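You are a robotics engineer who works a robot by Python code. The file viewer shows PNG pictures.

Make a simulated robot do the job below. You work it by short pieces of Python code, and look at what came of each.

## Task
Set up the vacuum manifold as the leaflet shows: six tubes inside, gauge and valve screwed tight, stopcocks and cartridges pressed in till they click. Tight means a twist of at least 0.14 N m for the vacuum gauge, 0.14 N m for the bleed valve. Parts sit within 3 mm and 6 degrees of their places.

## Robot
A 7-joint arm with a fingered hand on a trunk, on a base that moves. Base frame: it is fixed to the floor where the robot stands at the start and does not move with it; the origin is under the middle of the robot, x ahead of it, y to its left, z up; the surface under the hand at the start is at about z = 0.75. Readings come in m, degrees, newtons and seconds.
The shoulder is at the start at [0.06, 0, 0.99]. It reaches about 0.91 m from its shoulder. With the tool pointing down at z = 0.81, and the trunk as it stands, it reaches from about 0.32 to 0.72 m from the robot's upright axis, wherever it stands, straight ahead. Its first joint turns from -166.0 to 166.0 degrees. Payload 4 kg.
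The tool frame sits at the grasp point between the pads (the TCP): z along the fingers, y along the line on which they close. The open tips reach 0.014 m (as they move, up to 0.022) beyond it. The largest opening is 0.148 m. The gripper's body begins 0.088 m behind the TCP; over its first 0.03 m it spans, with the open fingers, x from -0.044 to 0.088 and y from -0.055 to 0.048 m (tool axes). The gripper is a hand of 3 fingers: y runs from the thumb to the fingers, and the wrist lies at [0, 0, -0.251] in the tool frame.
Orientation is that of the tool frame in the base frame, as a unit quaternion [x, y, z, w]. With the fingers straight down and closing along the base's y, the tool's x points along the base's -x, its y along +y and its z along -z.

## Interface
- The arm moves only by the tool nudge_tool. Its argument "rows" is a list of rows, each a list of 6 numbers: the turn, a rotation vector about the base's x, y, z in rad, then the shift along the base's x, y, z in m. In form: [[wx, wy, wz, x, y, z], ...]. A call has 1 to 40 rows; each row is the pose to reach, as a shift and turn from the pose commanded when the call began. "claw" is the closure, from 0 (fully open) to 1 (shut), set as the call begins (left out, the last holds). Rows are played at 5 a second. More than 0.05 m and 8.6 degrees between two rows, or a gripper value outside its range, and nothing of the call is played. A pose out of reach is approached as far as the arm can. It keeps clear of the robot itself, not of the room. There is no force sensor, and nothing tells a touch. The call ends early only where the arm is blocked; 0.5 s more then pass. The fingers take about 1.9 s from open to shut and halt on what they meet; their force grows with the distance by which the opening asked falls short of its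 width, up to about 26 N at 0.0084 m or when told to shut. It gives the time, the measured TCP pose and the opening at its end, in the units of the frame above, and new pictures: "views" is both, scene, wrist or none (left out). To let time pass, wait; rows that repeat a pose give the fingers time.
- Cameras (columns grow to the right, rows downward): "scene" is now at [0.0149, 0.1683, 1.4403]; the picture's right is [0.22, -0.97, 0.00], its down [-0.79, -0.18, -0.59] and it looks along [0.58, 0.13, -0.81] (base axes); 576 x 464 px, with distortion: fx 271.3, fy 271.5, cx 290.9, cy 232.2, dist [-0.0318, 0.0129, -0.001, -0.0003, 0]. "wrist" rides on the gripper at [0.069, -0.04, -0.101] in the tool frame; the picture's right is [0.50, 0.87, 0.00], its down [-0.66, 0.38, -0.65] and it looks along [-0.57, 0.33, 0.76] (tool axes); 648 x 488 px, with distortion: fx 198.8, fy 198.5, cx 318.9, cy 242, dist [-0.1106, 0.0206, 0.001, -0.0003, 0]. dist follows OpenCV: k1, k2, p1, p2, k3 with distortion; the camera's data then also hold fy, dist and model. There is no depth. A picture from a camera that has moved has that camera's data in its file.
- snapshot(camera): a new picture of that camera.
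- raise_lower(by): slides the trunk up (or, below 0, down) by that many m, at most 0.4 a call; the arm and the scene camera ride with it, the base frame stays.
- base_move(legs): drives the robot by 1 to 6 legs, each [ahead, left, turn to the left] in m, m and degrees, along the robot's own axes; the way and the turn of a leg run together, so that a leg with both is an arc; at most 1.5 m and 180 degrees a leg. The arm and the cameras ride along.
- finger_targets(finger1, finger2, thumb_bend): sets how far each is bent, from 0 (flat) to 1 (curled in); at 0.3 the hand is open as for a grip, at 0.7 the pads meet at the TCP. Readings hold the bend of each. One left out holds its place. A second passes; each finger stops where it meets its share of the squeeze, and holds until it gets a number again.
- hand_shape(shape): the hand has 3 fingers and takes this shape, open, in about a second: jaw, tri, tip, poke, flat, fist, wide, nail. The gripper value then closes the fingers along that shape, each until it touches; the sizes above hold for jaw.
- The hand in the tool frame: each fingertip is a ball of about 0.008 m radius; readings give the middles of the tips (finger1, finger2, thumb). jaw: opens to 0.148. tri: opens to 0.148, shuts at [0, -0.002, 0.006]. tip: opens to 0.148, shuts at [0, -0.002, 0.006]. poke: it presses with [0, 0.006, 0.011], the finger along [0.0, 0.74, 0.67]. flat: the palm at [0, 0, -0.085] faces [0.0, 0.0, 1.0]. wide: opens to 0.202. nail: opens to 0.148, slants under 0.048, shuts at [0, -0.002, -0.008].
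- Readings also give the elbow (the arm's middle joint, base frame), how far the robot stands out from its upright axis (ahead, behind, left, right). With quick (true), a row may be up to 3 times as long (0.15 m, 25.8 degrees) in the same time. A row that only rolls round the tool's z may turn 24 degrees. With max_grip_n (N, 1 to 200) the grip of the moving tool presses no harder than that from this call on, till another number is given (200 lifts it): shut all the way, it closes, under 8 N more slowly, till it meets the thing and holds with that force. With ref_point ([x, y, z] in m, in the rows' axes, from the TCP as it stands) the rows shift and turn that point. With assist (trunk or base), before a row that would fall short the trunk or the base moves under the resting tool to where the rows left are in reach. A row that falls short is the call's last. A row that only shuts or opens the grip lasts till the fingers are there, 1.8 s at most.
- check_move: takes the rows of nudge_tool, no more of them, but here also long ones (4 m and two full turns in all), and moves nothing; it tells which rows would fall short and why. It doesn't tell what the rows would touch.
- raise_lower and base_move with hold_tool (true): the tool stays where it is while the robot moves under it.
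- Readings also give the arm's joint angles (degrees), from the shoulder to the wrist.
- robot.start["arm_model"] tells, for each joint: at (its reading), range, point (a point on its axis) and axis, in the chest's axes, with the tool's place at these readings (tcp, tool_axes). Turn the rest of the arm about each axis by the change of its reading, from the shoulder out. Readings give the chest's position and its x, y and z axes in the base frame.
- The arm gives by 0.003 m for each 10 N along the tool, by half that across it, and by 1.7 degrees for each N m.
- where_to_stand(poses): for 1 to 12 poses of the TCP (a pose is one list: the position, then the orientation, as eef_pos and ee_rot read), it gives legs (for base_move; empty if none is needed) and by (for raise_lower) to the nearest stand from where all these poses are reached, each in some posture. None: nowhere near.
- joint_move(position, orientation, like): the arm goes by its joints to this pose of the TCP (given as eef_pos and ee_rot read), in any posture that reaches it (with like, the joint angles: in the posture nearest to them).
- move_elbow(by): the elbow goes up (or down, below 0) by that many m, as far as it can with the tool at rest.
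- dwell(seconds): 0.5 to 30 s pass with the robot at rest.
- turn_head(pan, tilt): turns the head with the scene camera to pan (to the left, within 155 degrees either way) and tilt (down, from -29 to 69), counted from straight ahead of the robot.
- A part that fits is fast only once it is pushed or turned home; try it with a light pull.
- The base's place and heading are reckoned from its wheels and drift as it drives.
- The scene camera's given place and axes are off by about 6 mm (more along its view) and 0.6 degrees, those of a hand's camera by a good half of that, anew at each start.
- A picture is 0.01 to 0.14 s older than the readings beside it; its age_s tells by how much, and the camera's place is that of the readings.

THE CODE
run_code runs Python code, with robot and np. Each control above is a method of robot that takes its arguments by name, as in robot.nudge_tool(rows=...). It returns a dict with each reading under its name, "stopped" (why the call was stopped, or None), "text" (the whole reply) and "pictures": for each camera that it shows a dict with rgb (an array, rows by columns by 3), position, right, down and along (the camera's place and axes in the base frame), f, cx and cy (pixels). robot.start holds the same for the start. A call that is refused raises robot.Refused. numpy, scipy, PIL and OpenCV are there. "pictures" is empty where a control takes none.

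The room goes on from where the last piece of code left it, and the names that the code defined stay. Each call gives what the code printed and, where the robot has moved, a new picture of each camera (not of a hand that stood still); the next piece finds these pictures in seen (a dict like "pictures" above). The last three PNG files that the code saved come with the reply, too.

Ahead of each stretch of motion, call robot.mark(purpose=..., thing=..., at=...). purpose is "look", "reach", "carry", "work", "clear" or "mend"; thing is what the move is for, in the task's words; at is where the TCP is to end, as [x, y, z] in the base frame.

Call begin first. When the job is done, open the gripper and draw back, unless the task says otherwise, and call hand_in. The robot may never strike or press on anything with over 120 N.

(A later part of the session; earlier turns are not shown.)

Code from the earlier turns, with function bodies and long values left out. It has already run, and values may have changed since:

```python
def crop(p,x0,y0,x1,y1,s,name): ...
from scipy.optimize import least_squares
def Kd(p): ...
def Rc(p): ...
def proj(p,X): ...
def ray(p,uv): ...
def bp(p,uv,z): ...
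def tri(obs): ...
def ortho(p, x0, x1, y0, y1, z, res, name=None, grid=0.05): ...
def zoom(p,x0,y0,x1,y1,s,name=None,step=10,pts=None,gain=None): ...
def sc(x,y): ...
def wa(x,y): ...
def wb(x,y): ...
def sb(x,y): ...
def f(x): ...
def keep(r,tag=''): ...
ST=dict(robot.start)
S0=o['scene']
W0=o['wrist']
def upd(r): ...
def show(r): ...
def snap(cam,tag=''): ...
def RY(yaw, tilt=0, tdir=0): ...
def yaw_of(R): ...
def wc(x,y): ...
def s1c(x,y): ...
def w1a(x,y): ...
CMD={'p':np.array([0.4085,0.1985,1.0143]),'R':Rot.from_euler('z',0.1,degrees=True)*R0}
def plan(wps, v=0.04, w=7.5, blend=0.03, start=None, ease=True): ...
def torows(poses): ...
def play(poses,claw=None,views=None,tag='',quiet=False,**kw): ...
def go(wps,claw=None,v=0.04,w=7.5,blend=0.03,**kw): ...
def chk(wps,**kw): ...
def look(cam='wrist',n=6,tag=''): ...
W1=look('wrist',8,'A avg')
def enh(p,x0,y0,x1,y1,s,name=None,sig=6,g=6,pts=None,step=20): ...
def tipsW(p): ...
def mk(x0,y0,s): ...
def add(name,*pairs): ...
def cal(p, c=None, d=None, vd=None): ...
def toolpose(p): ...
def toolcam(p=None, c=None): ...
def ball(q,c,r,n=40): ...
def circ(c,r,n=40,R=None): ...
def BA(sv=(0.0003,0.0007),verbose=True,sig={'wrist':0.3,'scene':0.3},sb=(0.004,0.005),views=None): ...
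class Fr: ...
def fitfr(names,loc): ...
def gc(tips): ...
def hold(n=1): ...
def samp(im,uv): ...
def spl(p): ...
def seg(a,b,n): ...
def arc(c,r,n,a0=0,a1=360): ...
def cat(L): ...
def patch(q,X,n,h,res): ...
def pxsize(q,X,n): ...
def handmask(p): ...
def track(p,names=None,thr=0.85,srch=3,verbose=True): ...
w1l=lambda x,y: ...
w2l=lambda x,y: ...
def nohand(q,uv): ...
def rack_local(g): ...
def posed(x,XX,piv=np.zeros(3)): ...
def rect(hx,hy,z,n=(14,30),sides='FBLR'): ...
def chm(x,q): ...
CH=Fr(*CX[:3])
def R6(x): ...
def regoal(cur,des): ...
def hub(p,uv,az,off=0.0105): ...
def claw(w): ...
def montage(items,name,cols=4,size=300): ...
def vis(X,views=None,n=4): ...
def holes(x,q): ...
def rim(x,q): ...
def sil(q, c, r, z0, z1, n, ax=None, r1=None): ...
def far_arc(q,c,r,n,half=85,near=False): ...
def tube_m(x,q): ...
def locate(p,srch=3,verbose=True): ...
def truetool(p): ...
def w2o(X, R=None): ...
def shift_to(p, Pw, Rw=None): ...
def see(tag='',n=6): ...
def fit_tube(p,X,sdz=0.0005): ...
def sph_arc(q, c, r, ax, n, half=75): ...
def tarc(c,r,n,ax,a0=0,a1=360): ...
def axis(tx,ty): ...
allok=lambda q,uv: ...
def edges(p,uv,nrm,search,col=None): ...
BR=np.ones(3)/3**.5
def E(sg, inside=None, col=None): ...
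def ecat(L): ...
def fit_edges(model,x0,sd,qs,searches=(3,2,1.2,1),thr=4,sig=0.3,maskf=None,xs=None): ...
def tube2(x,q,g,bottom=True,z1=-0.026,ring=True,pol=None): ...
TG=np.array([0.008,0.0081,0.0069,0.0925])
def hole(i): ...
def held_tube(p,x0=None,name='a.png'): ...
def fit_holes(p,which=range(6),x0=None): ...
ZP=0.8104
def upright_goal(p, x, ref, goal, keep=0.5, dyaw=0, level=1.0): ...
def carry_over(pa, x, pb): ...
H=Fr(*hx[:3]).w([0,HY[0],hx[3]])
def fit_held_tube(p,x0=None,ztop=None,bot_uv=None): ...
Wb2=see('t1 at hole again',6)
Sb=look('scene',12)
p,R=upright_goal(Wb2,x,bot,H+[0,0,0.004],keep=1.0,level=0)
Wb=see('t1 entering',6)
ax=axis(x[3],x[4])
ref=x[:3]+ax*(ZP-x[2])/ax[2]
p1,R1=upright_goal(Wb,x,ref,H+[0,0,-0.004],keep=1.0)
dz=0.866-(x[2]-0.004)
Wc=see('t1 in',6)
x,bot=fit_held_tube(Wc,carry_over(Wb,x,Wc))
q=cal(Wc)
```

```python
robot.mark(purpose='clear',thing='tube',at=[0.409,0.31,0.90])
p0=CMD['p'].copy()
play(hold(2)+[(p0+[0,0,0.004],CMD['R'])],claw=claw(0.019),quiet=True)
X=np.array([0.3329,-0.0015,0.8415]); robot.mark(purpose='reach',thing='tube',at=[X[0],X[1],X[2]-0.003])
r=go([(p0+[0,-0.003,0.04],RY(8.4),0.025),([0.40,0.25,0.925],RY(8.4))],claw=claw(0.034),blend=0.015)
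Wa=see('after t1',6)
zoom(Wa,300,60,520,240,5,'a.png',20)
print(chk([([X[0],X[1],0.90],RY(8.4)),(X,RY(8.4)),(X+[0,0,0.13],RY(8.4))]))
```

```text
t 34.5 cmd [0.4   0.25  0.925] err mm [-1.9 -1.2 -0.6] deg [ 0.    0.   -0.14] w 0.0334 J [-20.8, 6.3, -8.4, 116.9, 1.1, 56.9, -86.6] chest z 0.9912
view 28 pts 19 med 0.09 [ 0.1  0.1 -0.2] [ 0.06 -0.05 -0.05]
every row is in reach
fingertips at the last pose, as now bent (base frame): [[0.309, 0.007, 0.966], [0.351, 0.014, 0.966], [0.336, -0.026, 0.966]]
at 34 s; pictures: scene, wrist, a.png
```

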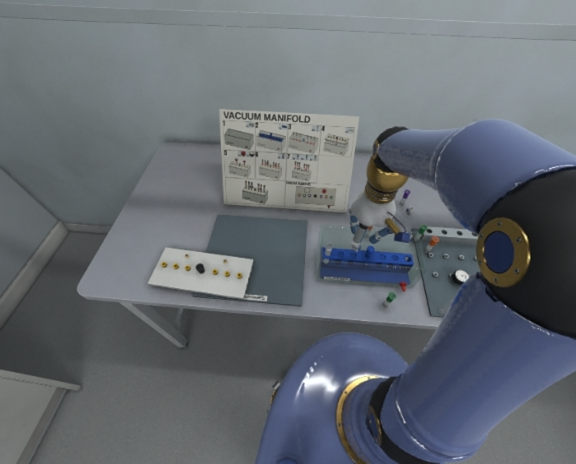

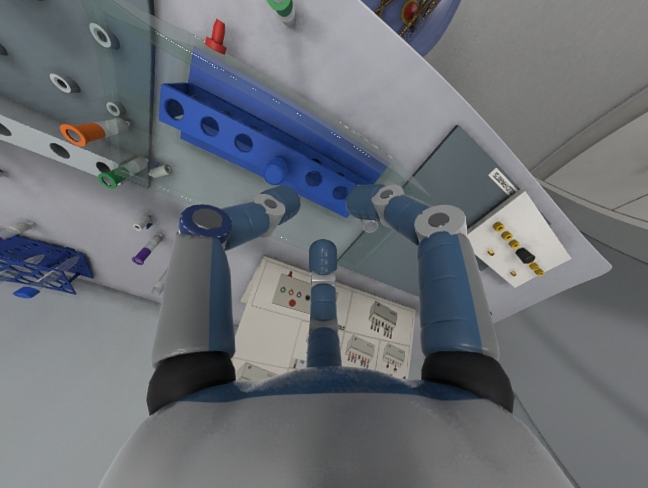

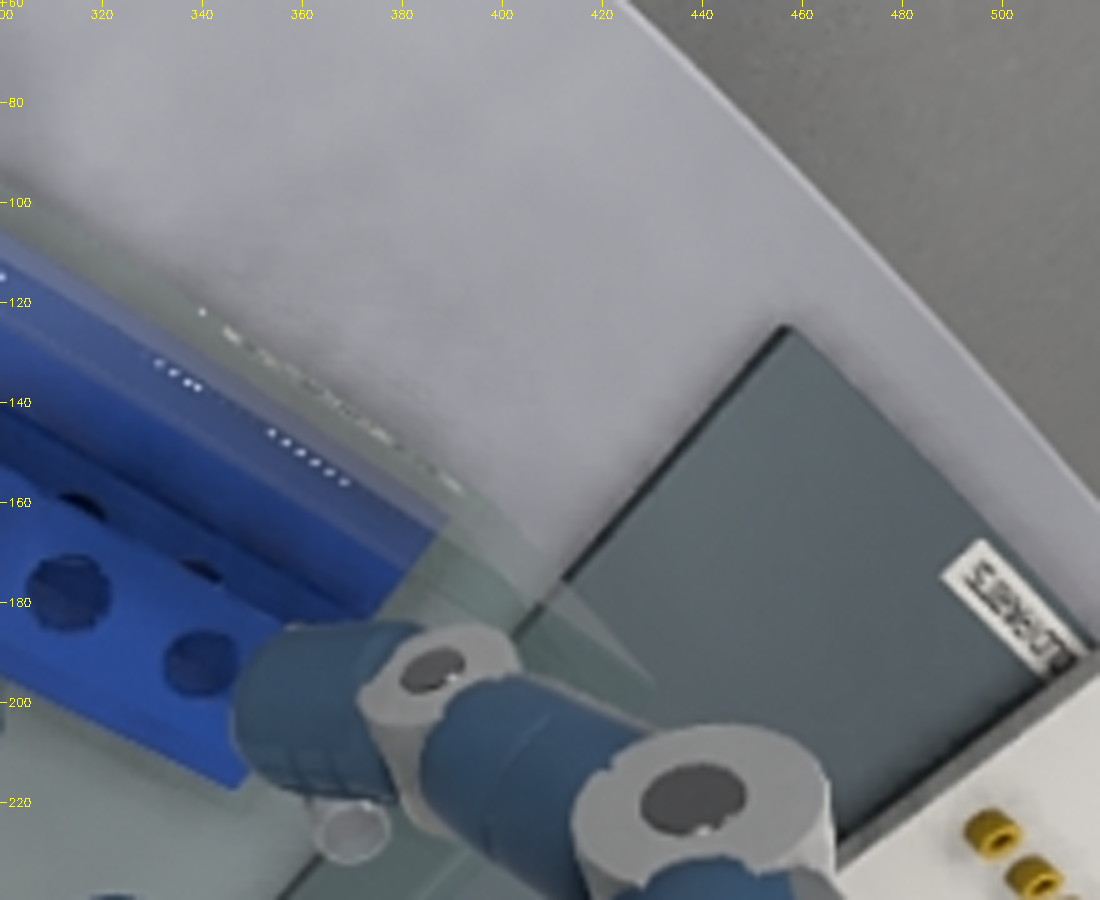

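```python
def fit_ring(p,c,sd=(.001,.001,.004),searches=(3,2,1.2,1),mask=None):
    m=lambda x,q:ecat([E(arc(x,TG[1],24),x,BR),E(arc(x,TG[2],24),x,-BR)])
    x,s,st=fit_edges(m,c,sd,[cal(p)],searches=searches,thr=1.5,maskf=mask); return x,st
def z_on_axis(p,uv,xy):
    q=cal(p); zs=np.arange(0.74,1.0,0.0002); d=np.linalg.norm(proj(q,np.c_[np.full(len(zs),xy[0]),np.full(len(zs),xy[1]),zs])-uv,axis=1); return zs[d.argmin()].round(4),d.min().round(2)
print(z_on_axis(Wa,mk(300,60,5)(353,832),hole(1)))
r=go([([X[0]+0.01,X[1]+0.02,0.91],RY(8.4)),([X[0],X[1],X[2]+0.026],RY(8.4),0.02)],blend=0.02)
Wa=see('over t3',8)
def fit_standing_tube(p,X,name='a.png'):
    q=cal(p); c,st0=fit_ring(p,X,(.003,.003,.0005))
    x,sd,st=fit_edges(lambda x,q:tube2(np.r_[x,0,0],q,TG),c,[.001,.001,.0015],[q],searches=(1.2,1,1),thr=2)
    tp,tR=truetool(p); print('ring',c.round(4),st0,'tube',x.round(4),st,'in tool',(tR.inv().apply(x-tp)*1000).round(1),'err',((w2o(tp)-p['cmd'][0])*1000).round(1))
    zoom(p,280,140,365,250,7,name,20,pts=proj(q,tube2(np.r_[x,0,0],q,TG)[0]),gain=True); return x
xx=fit_standing_tube(Wa,X)
```

```text
(np.float64(0.851), np.float64(0.38))
t 37.3 cmd [ 0.3329 -0.0015  0.8675] err mm [-0.5 -1.5 -1.4] deg [ 0.    0.   -0.14] w 0.0334 J [5.1, 8.3, -27.3, 127.4, 5.3, 45.3, -134.2] chest z 0.9912
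view 29 pts 11 med 0.14 [-0.9 -1.7  1.3] [-0.05 -0.    0.02]
ring [ 3.329e-01 -5.000e-04  8.424e-01] [(47, 0.12)] tube [ 0.3324 -0.001   0.8435] [(89, 0.13)] in tool [-0.6  1.7 22.4] err [-0.9 -1.2 -1.7]
at 37 s; pictures: scene, wrist, a.png
```

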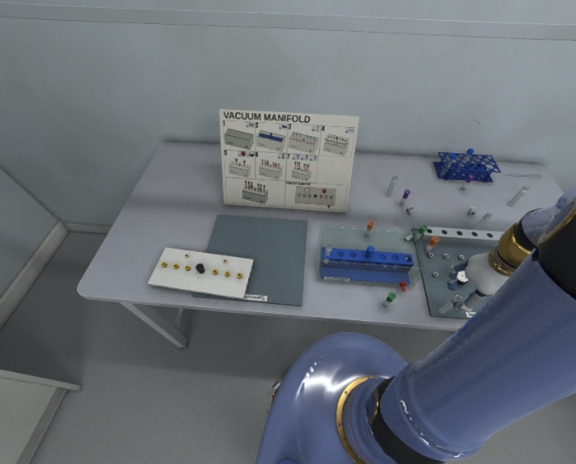

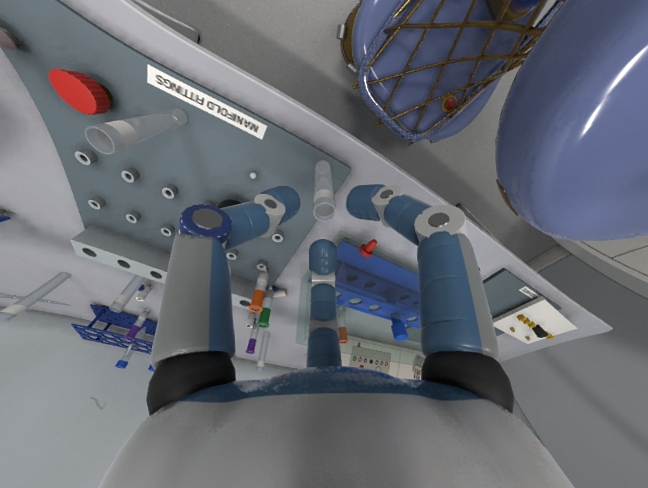

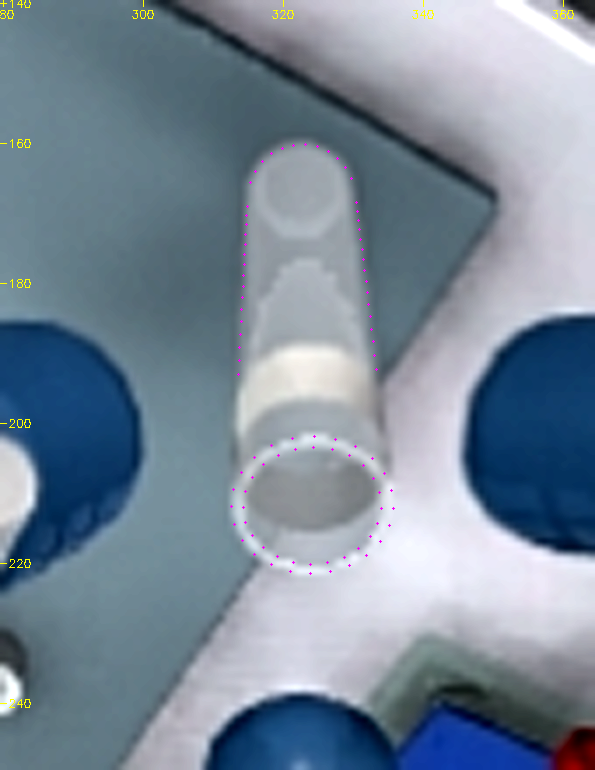

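```python
zoom(Wa,440,0,648,270,4,'a.png',20)
q=cal(Wa); off1=np.array([-0.0147,0.1697,0])
rays=[(cal(S0)['position'],ray(cal(S0),uv)[0]) for uv in [(340,333),(300,352),(277,390),(258,452),(400,358),(370,337)]]+[(cal(W0)['position'],ray(cal(W0),uv)[0]) for uv in [(460,23),(430,19),(490,18),(518,2)]]
rays+=[(q['position']-off1,ray(q,uv)[0]) for uv in [(563,3),(530,48),(504,100),(497,150),(503,195),(530,222),(570,236),(620,238),(645,233)]]
def dist_ell(x,o,v):
    s=x[3:6]; o2=(o-x[:3])/s; v2=v/s; v2/=np.linalg.norm(v2); return (np.linalg.norm(np.cross(o2,v2))-1)*s.mean()
r=least_squares(lambda x:np.r_[[dist_ell(x,o,v) for o,v in rays],(x[3:6]-0.15)*0.02],[0.03,0,0.8,0.17,0.17,0.17]); print(r.x.round(3),r.fun.round(3))
Eg=bp(q,[(200,35),(260,85),(390,162),(450,200),(560,285)],0.746); print(Eg.round(3))
print(bp(cal(W1),[(305,2),(400,58),(520,145),(632,210)],0.746).round(3))
```

```text
[0.001 0.036 0.767 0.231 0.179 0.102] [ 0.001  0.003 -0.003  0.001 -0.     0.     0.     0.001  0.001 -0.002
 -0.001  0.001  0.002 -0.002 -0.001 -0.002  0.001  0.002 -0.002  0.002
  0.001 -0.001]
[[ 0.306 -0.149  0.746]
 [ 0.309 -0.091  0.746]
 [ 0.284  0.055  0.746]
 [ 0.265  0.153  0.746]
 [ 0.202  0.544  0.746]]
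[[0.278 0.101 0.746]
 [0.26  0.245 0.746]
 [0.226 0.524 0.746]
 [0.158 0.921 0.746]]
at 37 s; pictures: a.png
```

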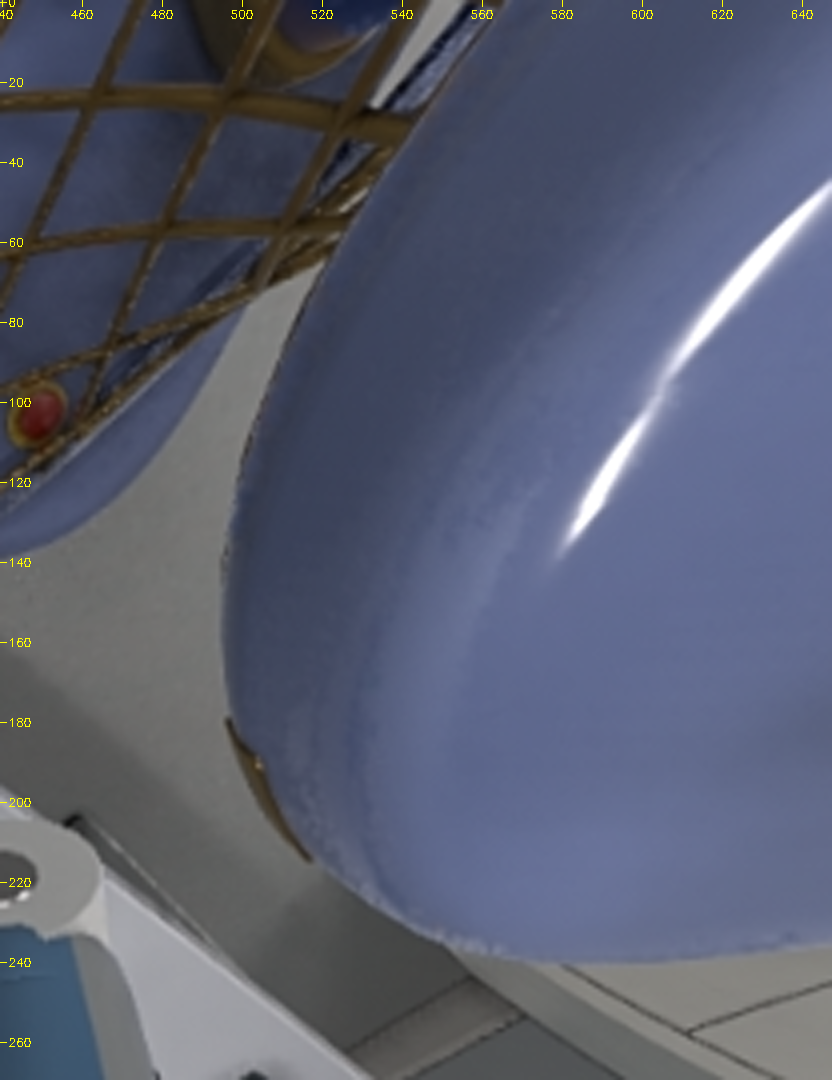

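```python
def grasp_goal(p,Pw,Rw=None,keep=0.5):
    pc,R=shift_to(p,Pw,Rw); err=w2o(truetool(p)[0])-p['cmd'][0]; return pc+err*(1-keep),R
def descend_grip(p,X,depth=0.003,force=7,Rw=None):
    tR=truetool(p)[1] if Rw is None else Rw
    pc,R=grasp_goal(p,np.array(X)+tR.apply([0,0,depth]),Rw); up=-R.apply([0,0,1])
    go([(pc+up*0.017,R),(pc,R)],v=0.012,blend=0.005)
    Wb=see('at part',4); tp,tR=truetool(Wb); print('before grip, top in tool',(tR.inv().apply(X-tp)*1000).round(1))
    return Wb
xx[2]=0.8425; Wb=descend_grip(Wa,xx,0.004)
x2=fit_standing_tube(Wb,xx)
```

```text
t 38.2 cmd [ 3.328e-01 -4.000e-04  8.393e-01] err mm [1.4 0.1 0.3] deg [ 0.    0.   -0.14] w 0.0334 J [2.6, 12.3, -29.9, 129.1, 9.3, 40.6, -137.5] chest z 0.9913
view 30 pts 5 med 0.14 [ 1.6 -0.4  1.1] [ 0.01 -0.03  0.  ]
before grip, top in tool [ 1.3 -0.7 -3.5]
ring [ 3.323e-01 -8.000e-04  8.433e-01] [(46, 0.13)] tube [ 0.3319 -0.0013  0.8442] [(88, 0.14)] in tool [ 1.8 -0.9 -5.2] err [ 0.7  0.2 -0.3]
at 38 s; pictures: scene, wrist, a.png
```

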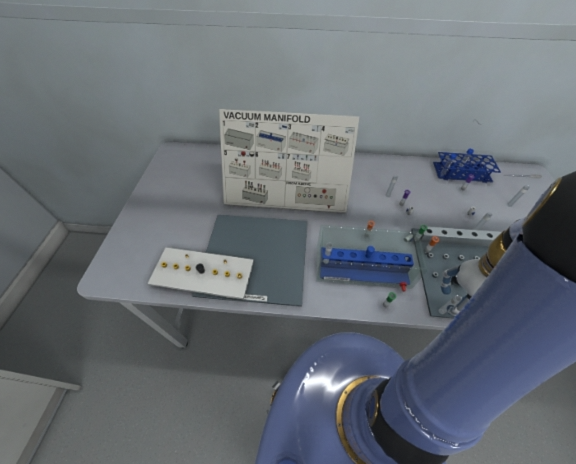

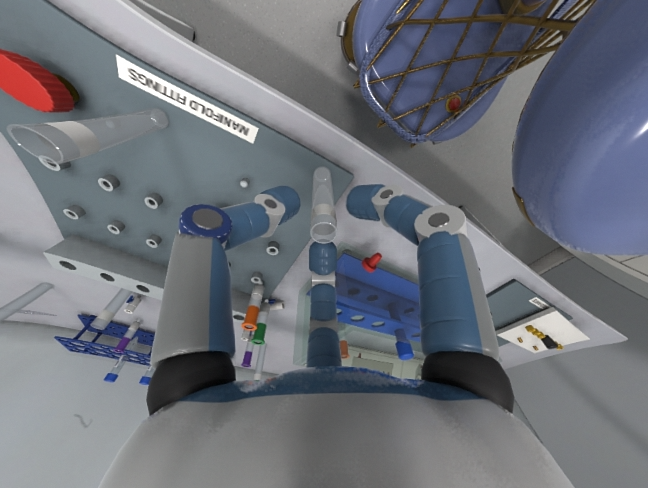

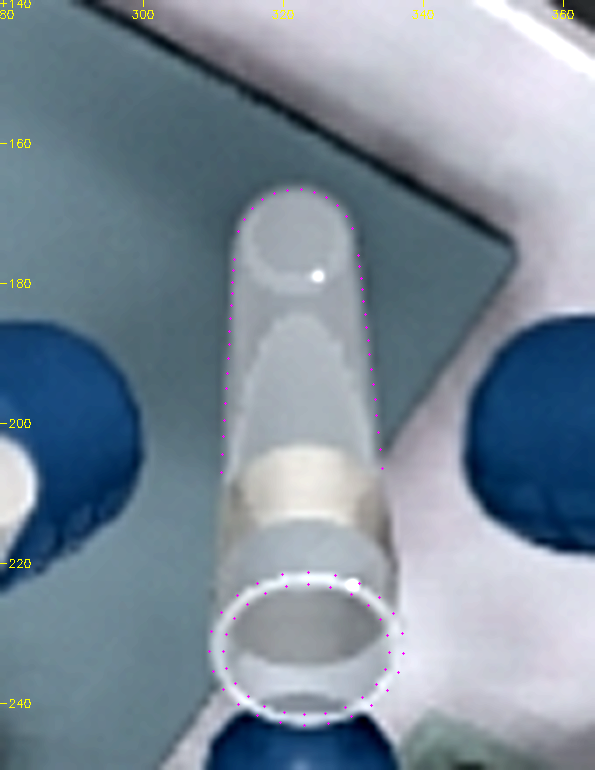

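```python
r=play(hold(1),claw=1.0,max_grip_n=7); print(r['fingertips'],gc(r['fingertips']))
H=hole(2); robot.mark(purpose='carry',thing='tube',at=[H[0],H[1],0.85])
p0=CMD['p'].copy()
r=go([(p0+[0,0,0.02],CMD['R'],0.02),(p0+[0.01,0.01,0.13],CMD['R']),([H[0],H[1]-0.005,0.972],RY(8.4)),([H[0],H[1],0.925],RY(8.4),0.02)],blend=0.025,max_grip_n=15)
print(r['fingertips'],gc(r['fingertips']))
def view_held(tag,x0=None,which=range(6),name='a.png'):
    p=see(tag,6); x,bot=fit_held_tube(p,x0(p) if callable(x0) else x0); q=cal(p)
    print('err',((w2o(truetool(p)[0])-p['cmd'][0])*1000).round(1),'bottom off',((bot-H)*1000).round(1))
    zoom(p,270,135,380,255,6,name,20,pts=proj(q,np.r_[tube2(x,q,TG,z1=-0.045)[0],circ(H,0.0094)])); return p,x,bot
Wa,x,bot=view_held('t3 over hole')
```

```text
t 39.5 cmd [ 3.328e-01 -4.000e-04  8.393e-01] err mm [ 1.2 -0.2  0.3] deg [ 0.    0.   -0.14] w 0.0095 J [2.7, 12.2, -29.9, 129.2, 9.3, 40.6, -137.5] chest z 0.9912
[[0.0119, 0.0066, 0.0062], [-0.0115, 0.0056, 0.0061], [0.0004, -0.0142, 0.0059]] (array([ 0.00048933, -0.0006703 ]), np.float64(0.013529992716582485))
t 43.0 cmd [0.4128 0.2868 0.925 ] err mm [0.6 0.4 1.6] deg [ 0.    0.   -0.14] w 0.0108 J [-22.2, 9.9, -4.8, 111.8, 0.9, 58.4, -81.4] chest z 0.9913
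[[0.0119, 0.0066, 0.0062], [-0.0088, 0.0062, 0.0047], [0.0001, -0.0134, 0.0057]] (array([ 0.00169024, -0.00085724]), np.float64(0.012643167801559597))
view 31 pts 21 med 0.11 [-0.1  0.4  0.3] [-0.01 -0.05  0.  ]
held [ 0.4135  0.2862  0.9293 -1.2444 -1.3565] [(16, 0.36)] [(59, 0.13)] top in tool [ 1.2 -0.7 -3.2] bottom in tool [-1.   1.2 89.3] bottom [0.4155 0.2884 0.8368]
err [1.8 0.3 1.1] bottom off [ 2.7  1.6 26.4]
at 43 s; pictures: scene, wrist, a.png
```

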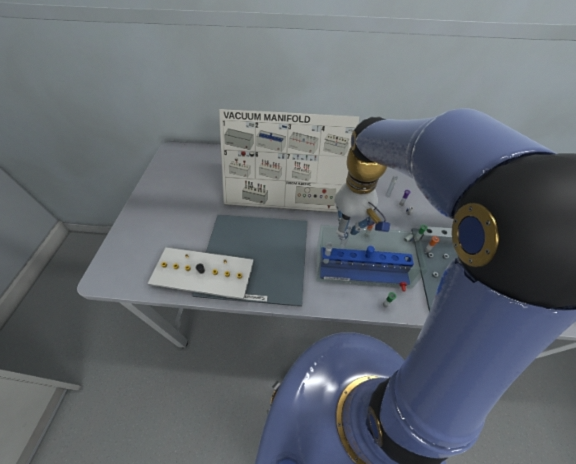

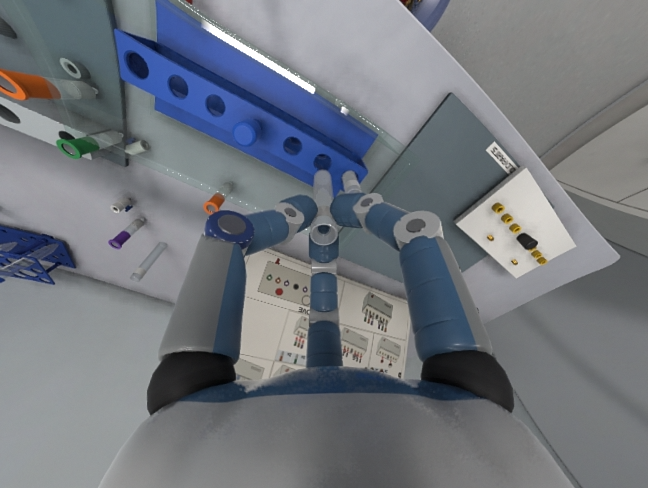

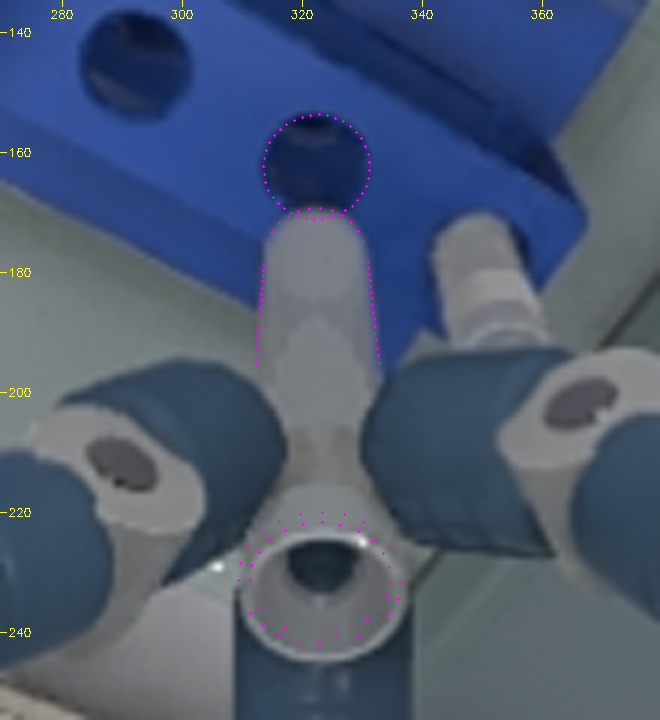

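```python
HELD={'z':-0.005}
def held_tube(p):
    tp,tR=truetool(p); c=gc(p['tips'])[0]; a=tR.apply(HELD.get('ax',[0,0,-1]))
    return np.r_[tp+tR.apply([c[0],c[1],HELD['z']]),np.degrees(np.arctan(a[:2]/a[2]))]
def coarse_ring(p,c,ax,rng=0.005):
    q=cal(p); best=None; A=tarc(np.zeros(3),0.0075,32,ax)[0]
    for dx in np.arange(-rng,rng+1e-9,0.0005):
        for dy in np.arange(-rng,rng+1e-9,0.0005):
            cc=c+[dx,dy,-(dx*ax[0]+dy*ax[1])/ax[2]]; v=[samp(spl(p),proj(q,cc+A*k)).mean(1) for k in(0.85,1,1.15)]
            s=np.clip(np.minimum(v[1]-v[0],v[1]-v[2]),-8,12).mean()
            if best is None or s>best[0]: best=(s,cc)
    return best[1]
def fit_held_tube(p,x0=None,rng=5):
    q=cal(p); tp,tR=truetool(p); x0=held_tube(p) if x0 is None else np.array(x0); ax0=axis(x0[3],x0[4])
    c=coarse_ring(p,x0[:3],ax0)
    ring=lambda x,q:ecat([E(tarc(x,TG[1],24,ax0),x,BR),E(tarc(x,TG[2],24,ax0),x,-BR)])
    c,sd,st0=fit_edges(ring,c,[.002,.002,.0004],[q],searches=(1.2,1),thr=2)
    best=None
    for tx in np.arange(-rng,rng+.1,0.5):
        for ty in np.arange(-rng,rng+.1,0.5):
            xx=np.r_[c,x0[3]+tx,x0[4]+ty]; ax=axis(*xx[3:]); cb=c-ax*(TG[3]-TG[0])
            X,X2=cat([sph_arc(q,cb,TG[0],ax,12,85)]+sil(q,c,TG[0],-TG[3]+0.01,-0.05,4,ax)); uv=proj(q,X); t=proj(q,X2)-uv; t/=np.linalg.norm(t,axis=1,keepdims=True); n=np.c_[t[:,1],-t[:,0]]
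            n*=np.sign(((proj(q,cb)-uv)*n).sum(1))[:,None]
            g=(samp(spl(p),uv+0.7*n)-samp(spl(p),uv-0.7*n))@np.array([0.75,0.6,0.1]); s=(np.sign(g)*np.sqrt(np.abs(g))).mean()
            if best is None or s>best[0]: best=(s,xx)
    x,sd,st=fit_edges(lambda x,q:tube2(x,q,TG,z1=-0.045),best[1],[.001,.001,.0004,2,2],[q],searches=(1.5,1.2,1),thr=2)
    ax=axis(x[3],x[4]); bot=x[:3]-ax*TG[3]
    print('held',x.round(4),st0,st,'top in tool',(tR.inv().apply(x[:3]-tp)*1000).round(1),'bottom in tool',(tR.inv().apply(bot-tp)*1000).round(1))
    return x,bot
x,bot=fit_held_tube(Wa); print(((bot-H)*1000).round(1))
p,R=upright_goal(Wa,x,bot,H+[0,0,0.004],keep=0.5)
go([(p+[0,0,0.012],R),(p,R)],v=0.012,blend=0.005)
Wb,x,bot=view_held('t3 at hole',lambda p:carry_over(Wa,x,p))
```

```text
held [ 0.4133  0.2863  0.9321 -0.8652 -0.7975] [(47, 0.23)] [(90, 0.12)] top in tool [ 1.4 -0.6 -6. ] bottom in tool [-0.1  0.6 86.5]
[ 1.9  0.8 29.2]
t 43.8 cmd [0.413  0.2873 0.8998] err mm [ 0.7 -1.7  0.6] deg [ 0.04 -0.   -0.25] w 0.011 J [-22.1, 12.6, -4.6, 113.5, 0.7, 55.0, -81.2] chest z 0.9913
view 32 pts 15 med 0.15 [-0.7  0.8  0.2] [0.04 0.03 0.01]
held [ 0.4134  0.2853  0.9053 -0.1764 -0.1454] [(47, 0.13)] [(91, 0.13)] top in tool [ 1.4 -0.6 -6. ] bottom in tool [-0.4  0.7 86.5]
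err [ 1.5 -1.3 -0.5] bottom off [ 0.9 -1.2  2.4]
at 44 s; pictures: scene, wrist, a.png
```

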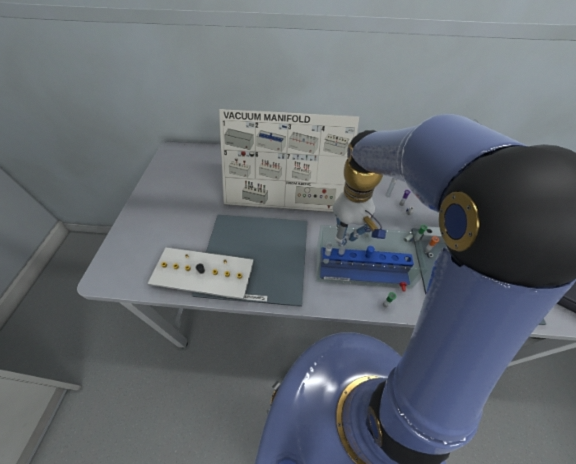

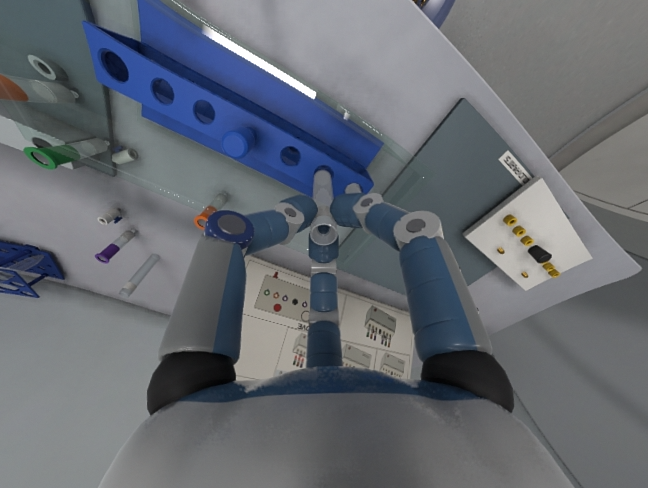

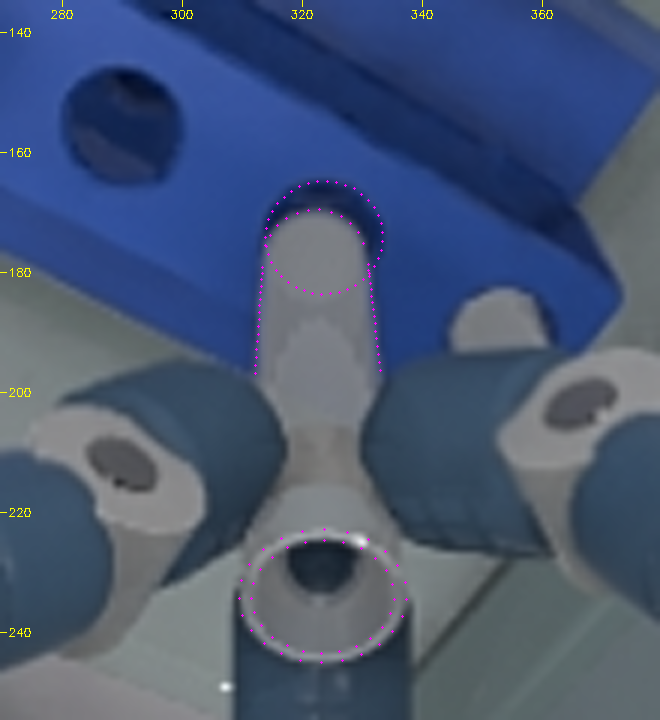

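```python
def insert_tube(Wb,x,bot,ztop):
    p,R=upright_goal(Wb,x,bot,H+[0,0,bot[2]-H[2]-0.002],keep=1.0); dz=ztop-(x[2]-0.002)
    go([(p,R,0.004),(p+[0,0,-0.012],R,0.006),(p+[0,0,dz],R,0.011)],v=0.012,blend=0.002)
    Wc=see('tube in',4); x0=carry_over(Wb,x,Wc); c,st=fit_ring(Wc,coarse_ring(Wc,x0[:3],np.array([0,0,1.])),(.002,.002,.0005),(1.2,1))
    print('top',c.round(4),st,'off hole',((c-H)*1000).round(1)[:2],'moved in hand',((c-x0[:3])*1000).round(1),ST['fingertips'])
    zoom(Wc,240,135,410,275,5,'a.png',20,pts=proj(cal(Wc),np.r_[circ(c,0.008),circ(H,0.0094)])); return Wc
Wc=insert_tube(Wb,x,bot,0.8545)
```

```text
t 45.5 cmd [0.4124 0.2888 0.8489] err mm [-2.1  1.1 -0.4] deg [ 0.06 -0.07 -0.25] w 0.011 J [-22.1, 17.3, -3.9, 117.2, 0.9, 46.6, -80.7] chest z 0.9913
view 33 pts 13 med 0.08 [-0.2 -0.6 -0.4] [-0.   -0.03 -0.03]
top [0.4109 0.2886 0.8556] [(47, 0.14)] off hole [-1.9  1.8] moved in hand [-0.4 -0.6  0.5] [[0.0126, 0.006, 0.0061], [-0.0097, 0.0049, 0.0046], [0.0001, -0.0134, 0.0057]]
at 46 s; pictures: scene, wrist, a.png
```

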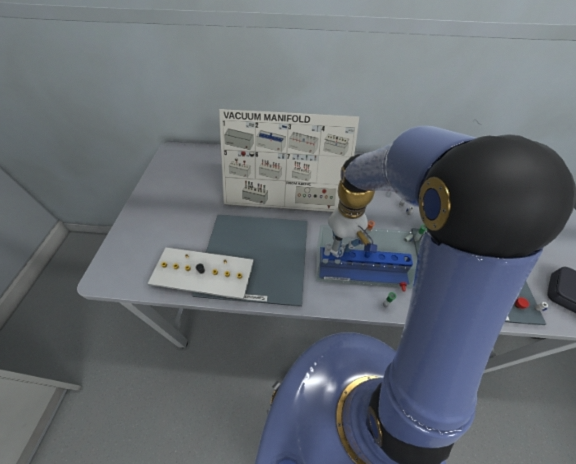

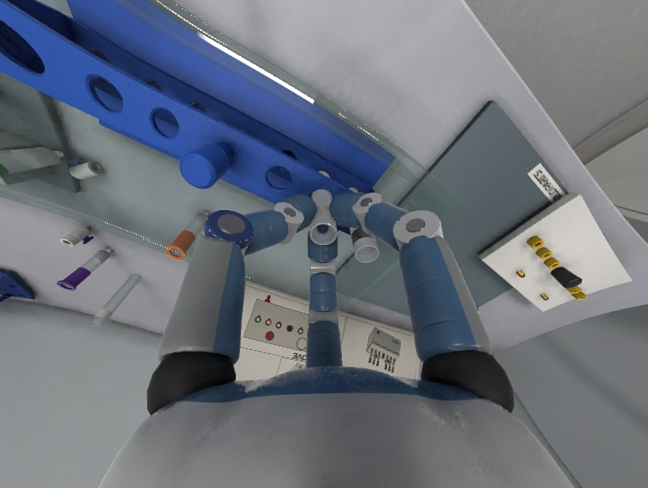

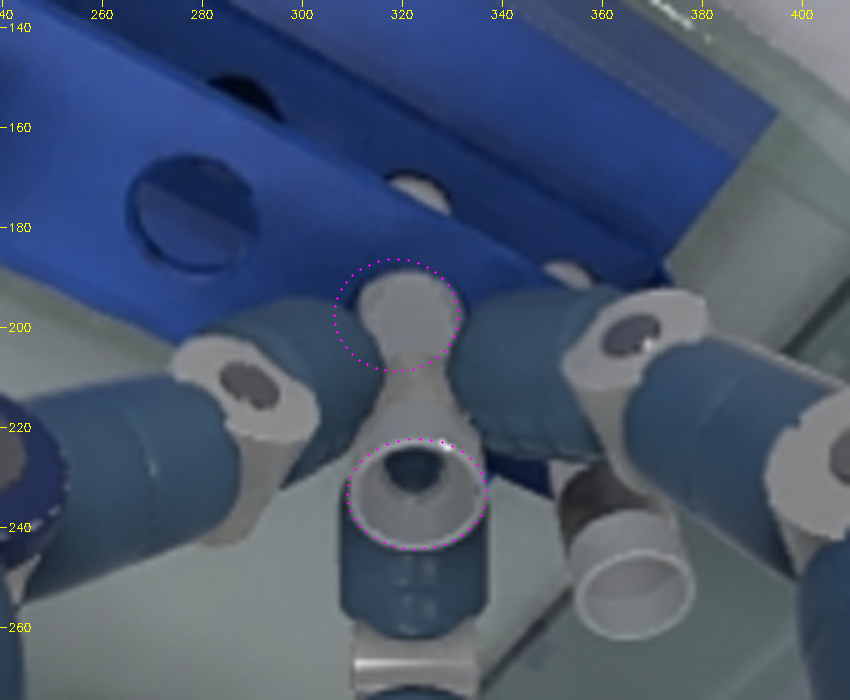

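```python
def release(w=0.021,up=0.004,thing='tube'):
    p0=CMD['p'].copy(); robot.mark(purpose='clear',thing=thing,at=(p0+[0,0,0.04]).tolist())
    play(hold(2)+[(p0+[0,0,up],CMD['R'])],claw=claw(w),quiet=True); return p0
p0=release()
X=np.array([0.374,-0.1423,0.8435]); robot.mark(purpose='reach',thing='tube',at=[X[0],X[1],X[2]-0.004])
print(chk([([X[0],X[1],0.90],RY(8.4)),(X,RY(8.4)),(X+[0,0,0.13],RY(8.4))]))
r=go([(p0+[0,0,0.05],RY(8.4),0.025),([0.40,0.2,0.92],RY(5)),([X[0],X[1]+0.02,0.915],RY(-10)),([X[0],X[1],X[2]+0.026],RY(-10),0.02)],claw=claw(0.034),blend=0.02)
Wa=see('over t4',8); xx=fit_standing_tube(Wa,X)
```

```text
every row is in reach
fingertips at the last pose, as now bent (base frame): [[0.356, -0.136, 0.968], [0.388, -0.131, 0.968], [0.376, -0.16, 0.968]]
t 50.8 cmd [ 0.374  -0.1423  0.8695] err mm [-1.7  0.8  0. ] deg [ 0.23 -0.02 -0.1 ] w 0.034 J [21.6, 26.3, -27.8, 102.4, 14.8, 55.0, -135.7] chest z 0.9913
view 34 pts 10 med 0.24 [-0.8 -1.7  0.2] [-0.04  0.   -0.04]
ring [ 0.3738 -0.1405  0.8435] [(48, 0.11)] tube [ 0.3739 -0.1406  0.8434] [(88, 0.13)] in tool [-0.6  1.2 25.9] err [-0.9  0.6 -0.2]
at 51 s; pictures: scene, wrist, a.png
```

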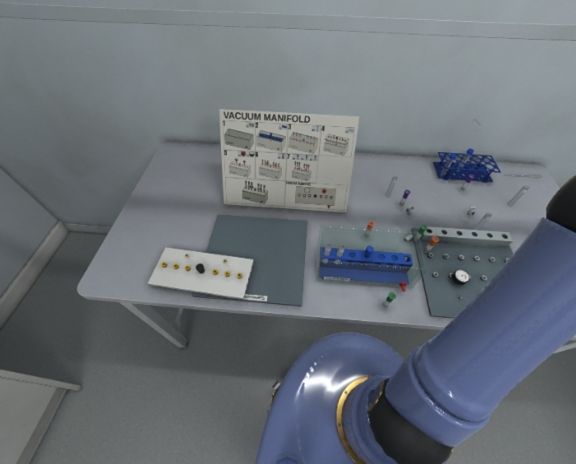

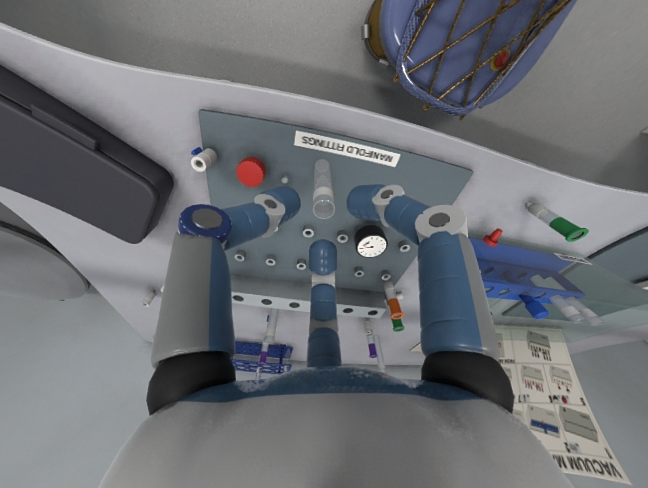

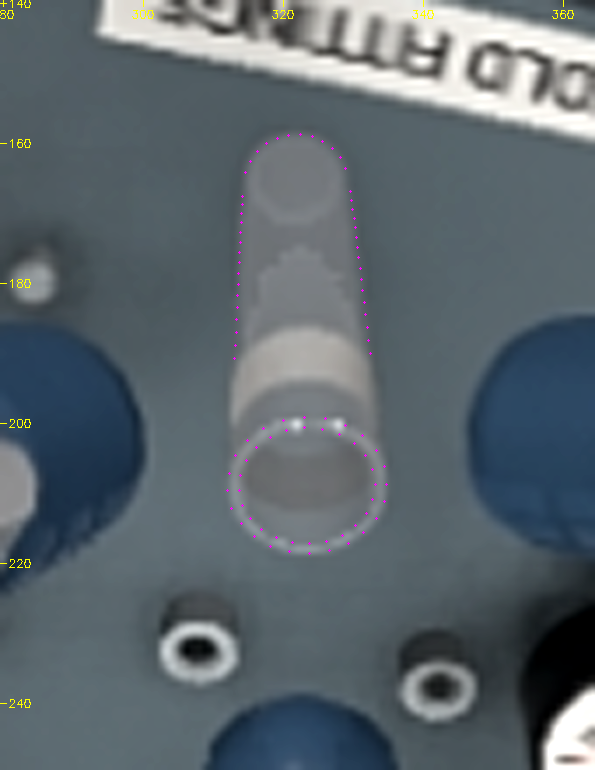

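```python
def pick_tube(Wa,xx,depth=0.004,Rw=None):
    tR=truetool(Wa)[1] if Rw is None else Rw
    pc,R=grasp_goal(Wa,np.array(xx)+tR.apply([0,0,depth]),Rw,keep=0.2); up=np.array([0,0,1.])
    go([(pc+up*0.017,R),(pc,R)],v=0.012,blend=0.005)
    Wb=see('at tube',4); x2=fit_standing_tube(Wb,xx,'b.png'); tp,tR=truetool(Wb); l=tR.inv().apply(x2-tp)
    if np.hypot(*l[:2])>0.003: print('OFF CENTRE, not closed'); return None
    r=play(hold(1),claw=1.0,max_grip_n=7); print(r['fingertips'],gc(r['fingertips']))
    HELD['z']=l[2]-0.0007; HELD['ax']=tR.inv().apply([0,0,1]); return Wb
Wb=pick_tube(Wa,xx)
if Wb is not None:
    H=hole(3); robot.mark(purpose='carry',thing='tube',at=[H[0],H[1],0.85])
    p0=CMD['p'].copy()
    r=go([(p0+[0,0,0.02],CMD['R'],0.02),(p0+[0.005,0.02,0.125],CMD['R']),([H[0],H[1]-0.005,0.968],RY(-10)),([H[0],H[1],0.912],RY(-10),0.02)],blend=0.025,max_grip_n=15)
    Wa,x,bot=view_held('t4 over hole'); hx=fit_holes(Wa,range(3,6))
```

```text
t 51.9 cmd [ 0.3741 -0.1407  0.8395] err mm [-1.2  0.9  1.1] deg [ 0.11 -0.01  0.02] w 0.034 J [22.5, 28.9, -26.4, 104.4, 16.3, 50.6, -136.7] chest z 0.9913
view 35 pts 9 med 0.27 [0.7 0.2 0.7] [-0.01 -0.   -0.02]
ring [ 0.3734 -0.1409  0.8437] [(48, 0.13)] tube [ 0.3733 -0.141   0.8439] [(90, 0.13)] in tool [-0.2 -0.2 -4.5] err [-0.9 -0.1 -0.1]
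t 53.2 cmd [ 0.3741 -0.1407  0.8395] err mm [-1.3  0.9  1.4] deg [ 0.1  -0.12 -0.1 ] w 0.0127 J [22.5, 28.8, -26.4, 104.4, 16.3, 50.5, -136.7] chest z 0.9913
[[0.0129, 0.008, 0.0052], [-0.0112, 0.0061, 0.0043], [0.0, -0.0126, 0.0051]] (array([0.00133459, 0.00090334]), np.float64(0.01356912964562645))
t 57.0 cmd [0.4179 0.2519 0.912 ] err mm [-1.4 -1.   0.1] deg [ 0.11 -0.01 -0.1 ] w 0.0121 J [-18.7, 9.7, -6.7, 114.7, 1.5, 55.6, -69.0] chest z 0.9909
view 36 pts 22 med 0.11 [ 0.2 -0.8 -0.4] [-0.03 -0.04 -0.04]
held [0.4161 0.2538 0.9183 0.0059 2.154 ] [(48, 0.13)] [(87, 0.12)] top in tool [ 1.1  2.5 -5.7] bottom in tool [ 0.7 -1.1 86.7]
err [-1.1 -0.7  0.6] bottom off [-1.8 -1.5 15.5]
holes [0.4236 0.2143 8.4058 0.8101] [(57, 0.23)]
at 57 s; pictures: scene, wrist, b.png, a.png
```

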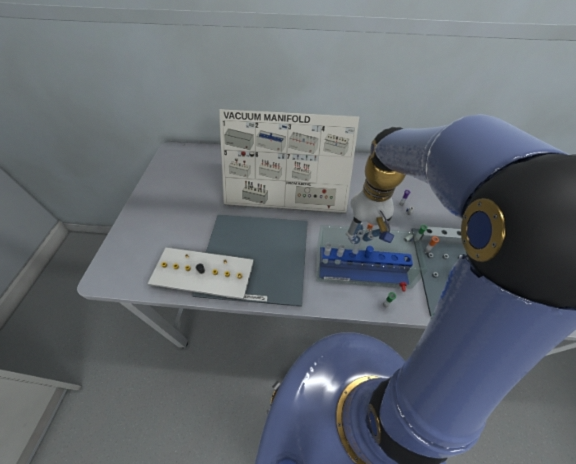

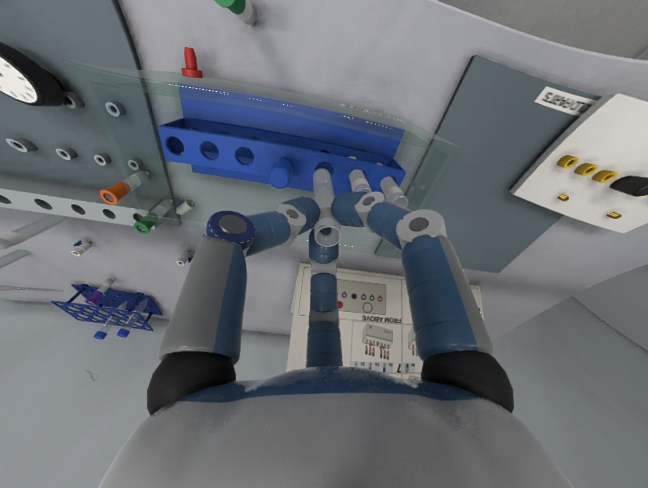

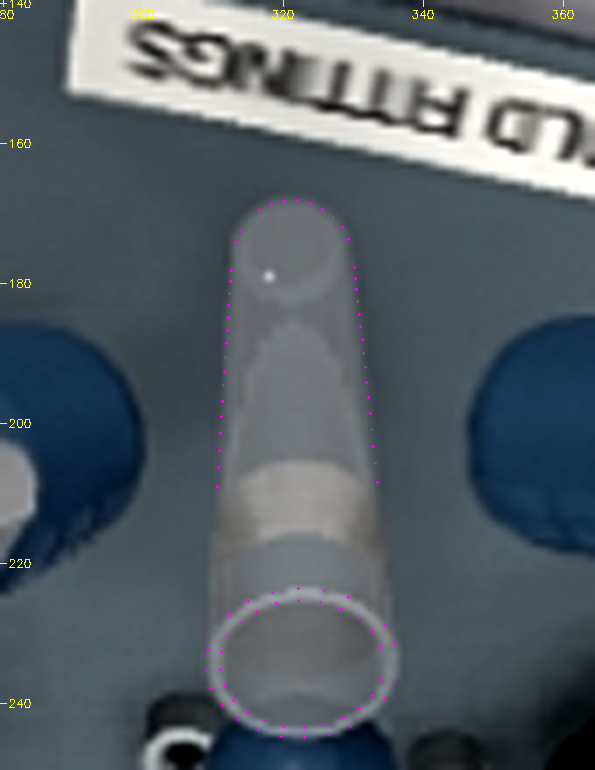

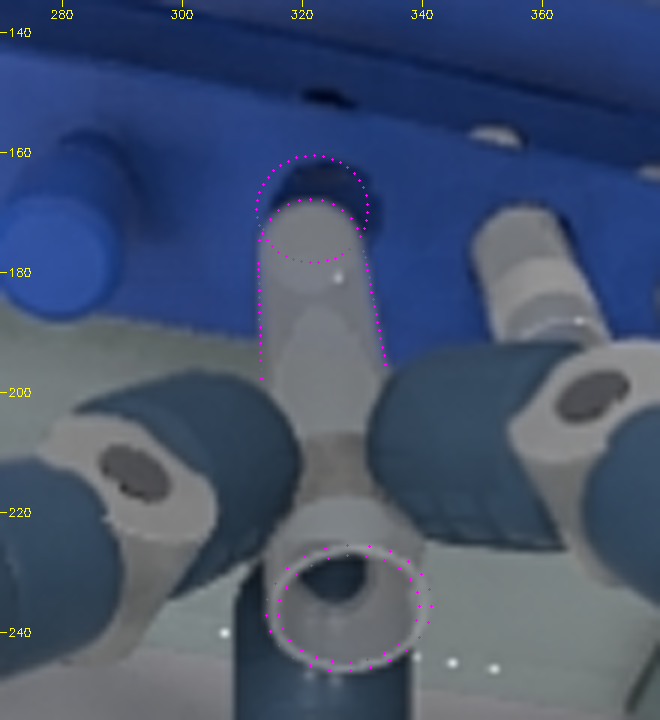

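```python
HF=Fr(*hx[:3]); H=hole(3)
p,R=upright_goal(Wa,x,bot,H+[0,0,0.003],keep=0.4)
go([(p+[0,0,0.006],R),(p,R)],v=0.008,blend=0.003)
Wb,x,bot=view_held('t4 at hole',lambda p:carry_over(Wa,x,p),name='b.png')
if np.hypot(*(bot-H)[:2])<0.004: Wc=insert_tube(Wb,x,bot,0.856)
```

```text
t 57.8 cmd [0.4189 0.2517 0.8995] err mm [-0.8 -2.1 -0.2] deg [-0.18  0.18  0.02] w 0.0121 J [-17.2, 10.9, -6.7, 115.8, 4.1, 53.2, -72.0] chest z 0.9909
view 37 pts 21 med 0.11 [ 0.4 -1.1 -0.1] [-0.01 -0.02 -0.03]
held [0.4174 0.253  0.9059 0.1659 0.4085] [(48, 0.12)] [(91, 0.12)] top in tool [ 1.3  2.5 -6.1] bottom in tool [ 0.9 -1.4 86.3]
err [-0.6 -1.2  0.1] bottom off [-0.6 -1.5  3. ]
t 59.4 cmd [0.4193 0.2527 0.8497] err mm [-1.1  0.   1.9] deg [ 0.06 -0.06 -0.1 ] w 0.0123 J [-16.3, 15.7, -6.0, 119.5, 5.9, 44.3, -73.8] chest z 0.9909
view 38 pts 11 med 0.16 [-0.   0.7 -0.9] [ 0.01  0.04 -0.  ]
top [0.4212 0.2559 0.8559] [(48, 0.23)] off hole [3.4 2. ] moved in hand [ 2.4  1.3 -0.9] [[0.0117, 0.0093, 0.005], [-0.0107, 0.0052, 0.0063], [-0.0001, -0.0111, 0.0046]]
at 59 s; pictures: scene, wrist, b.png, a.png
```

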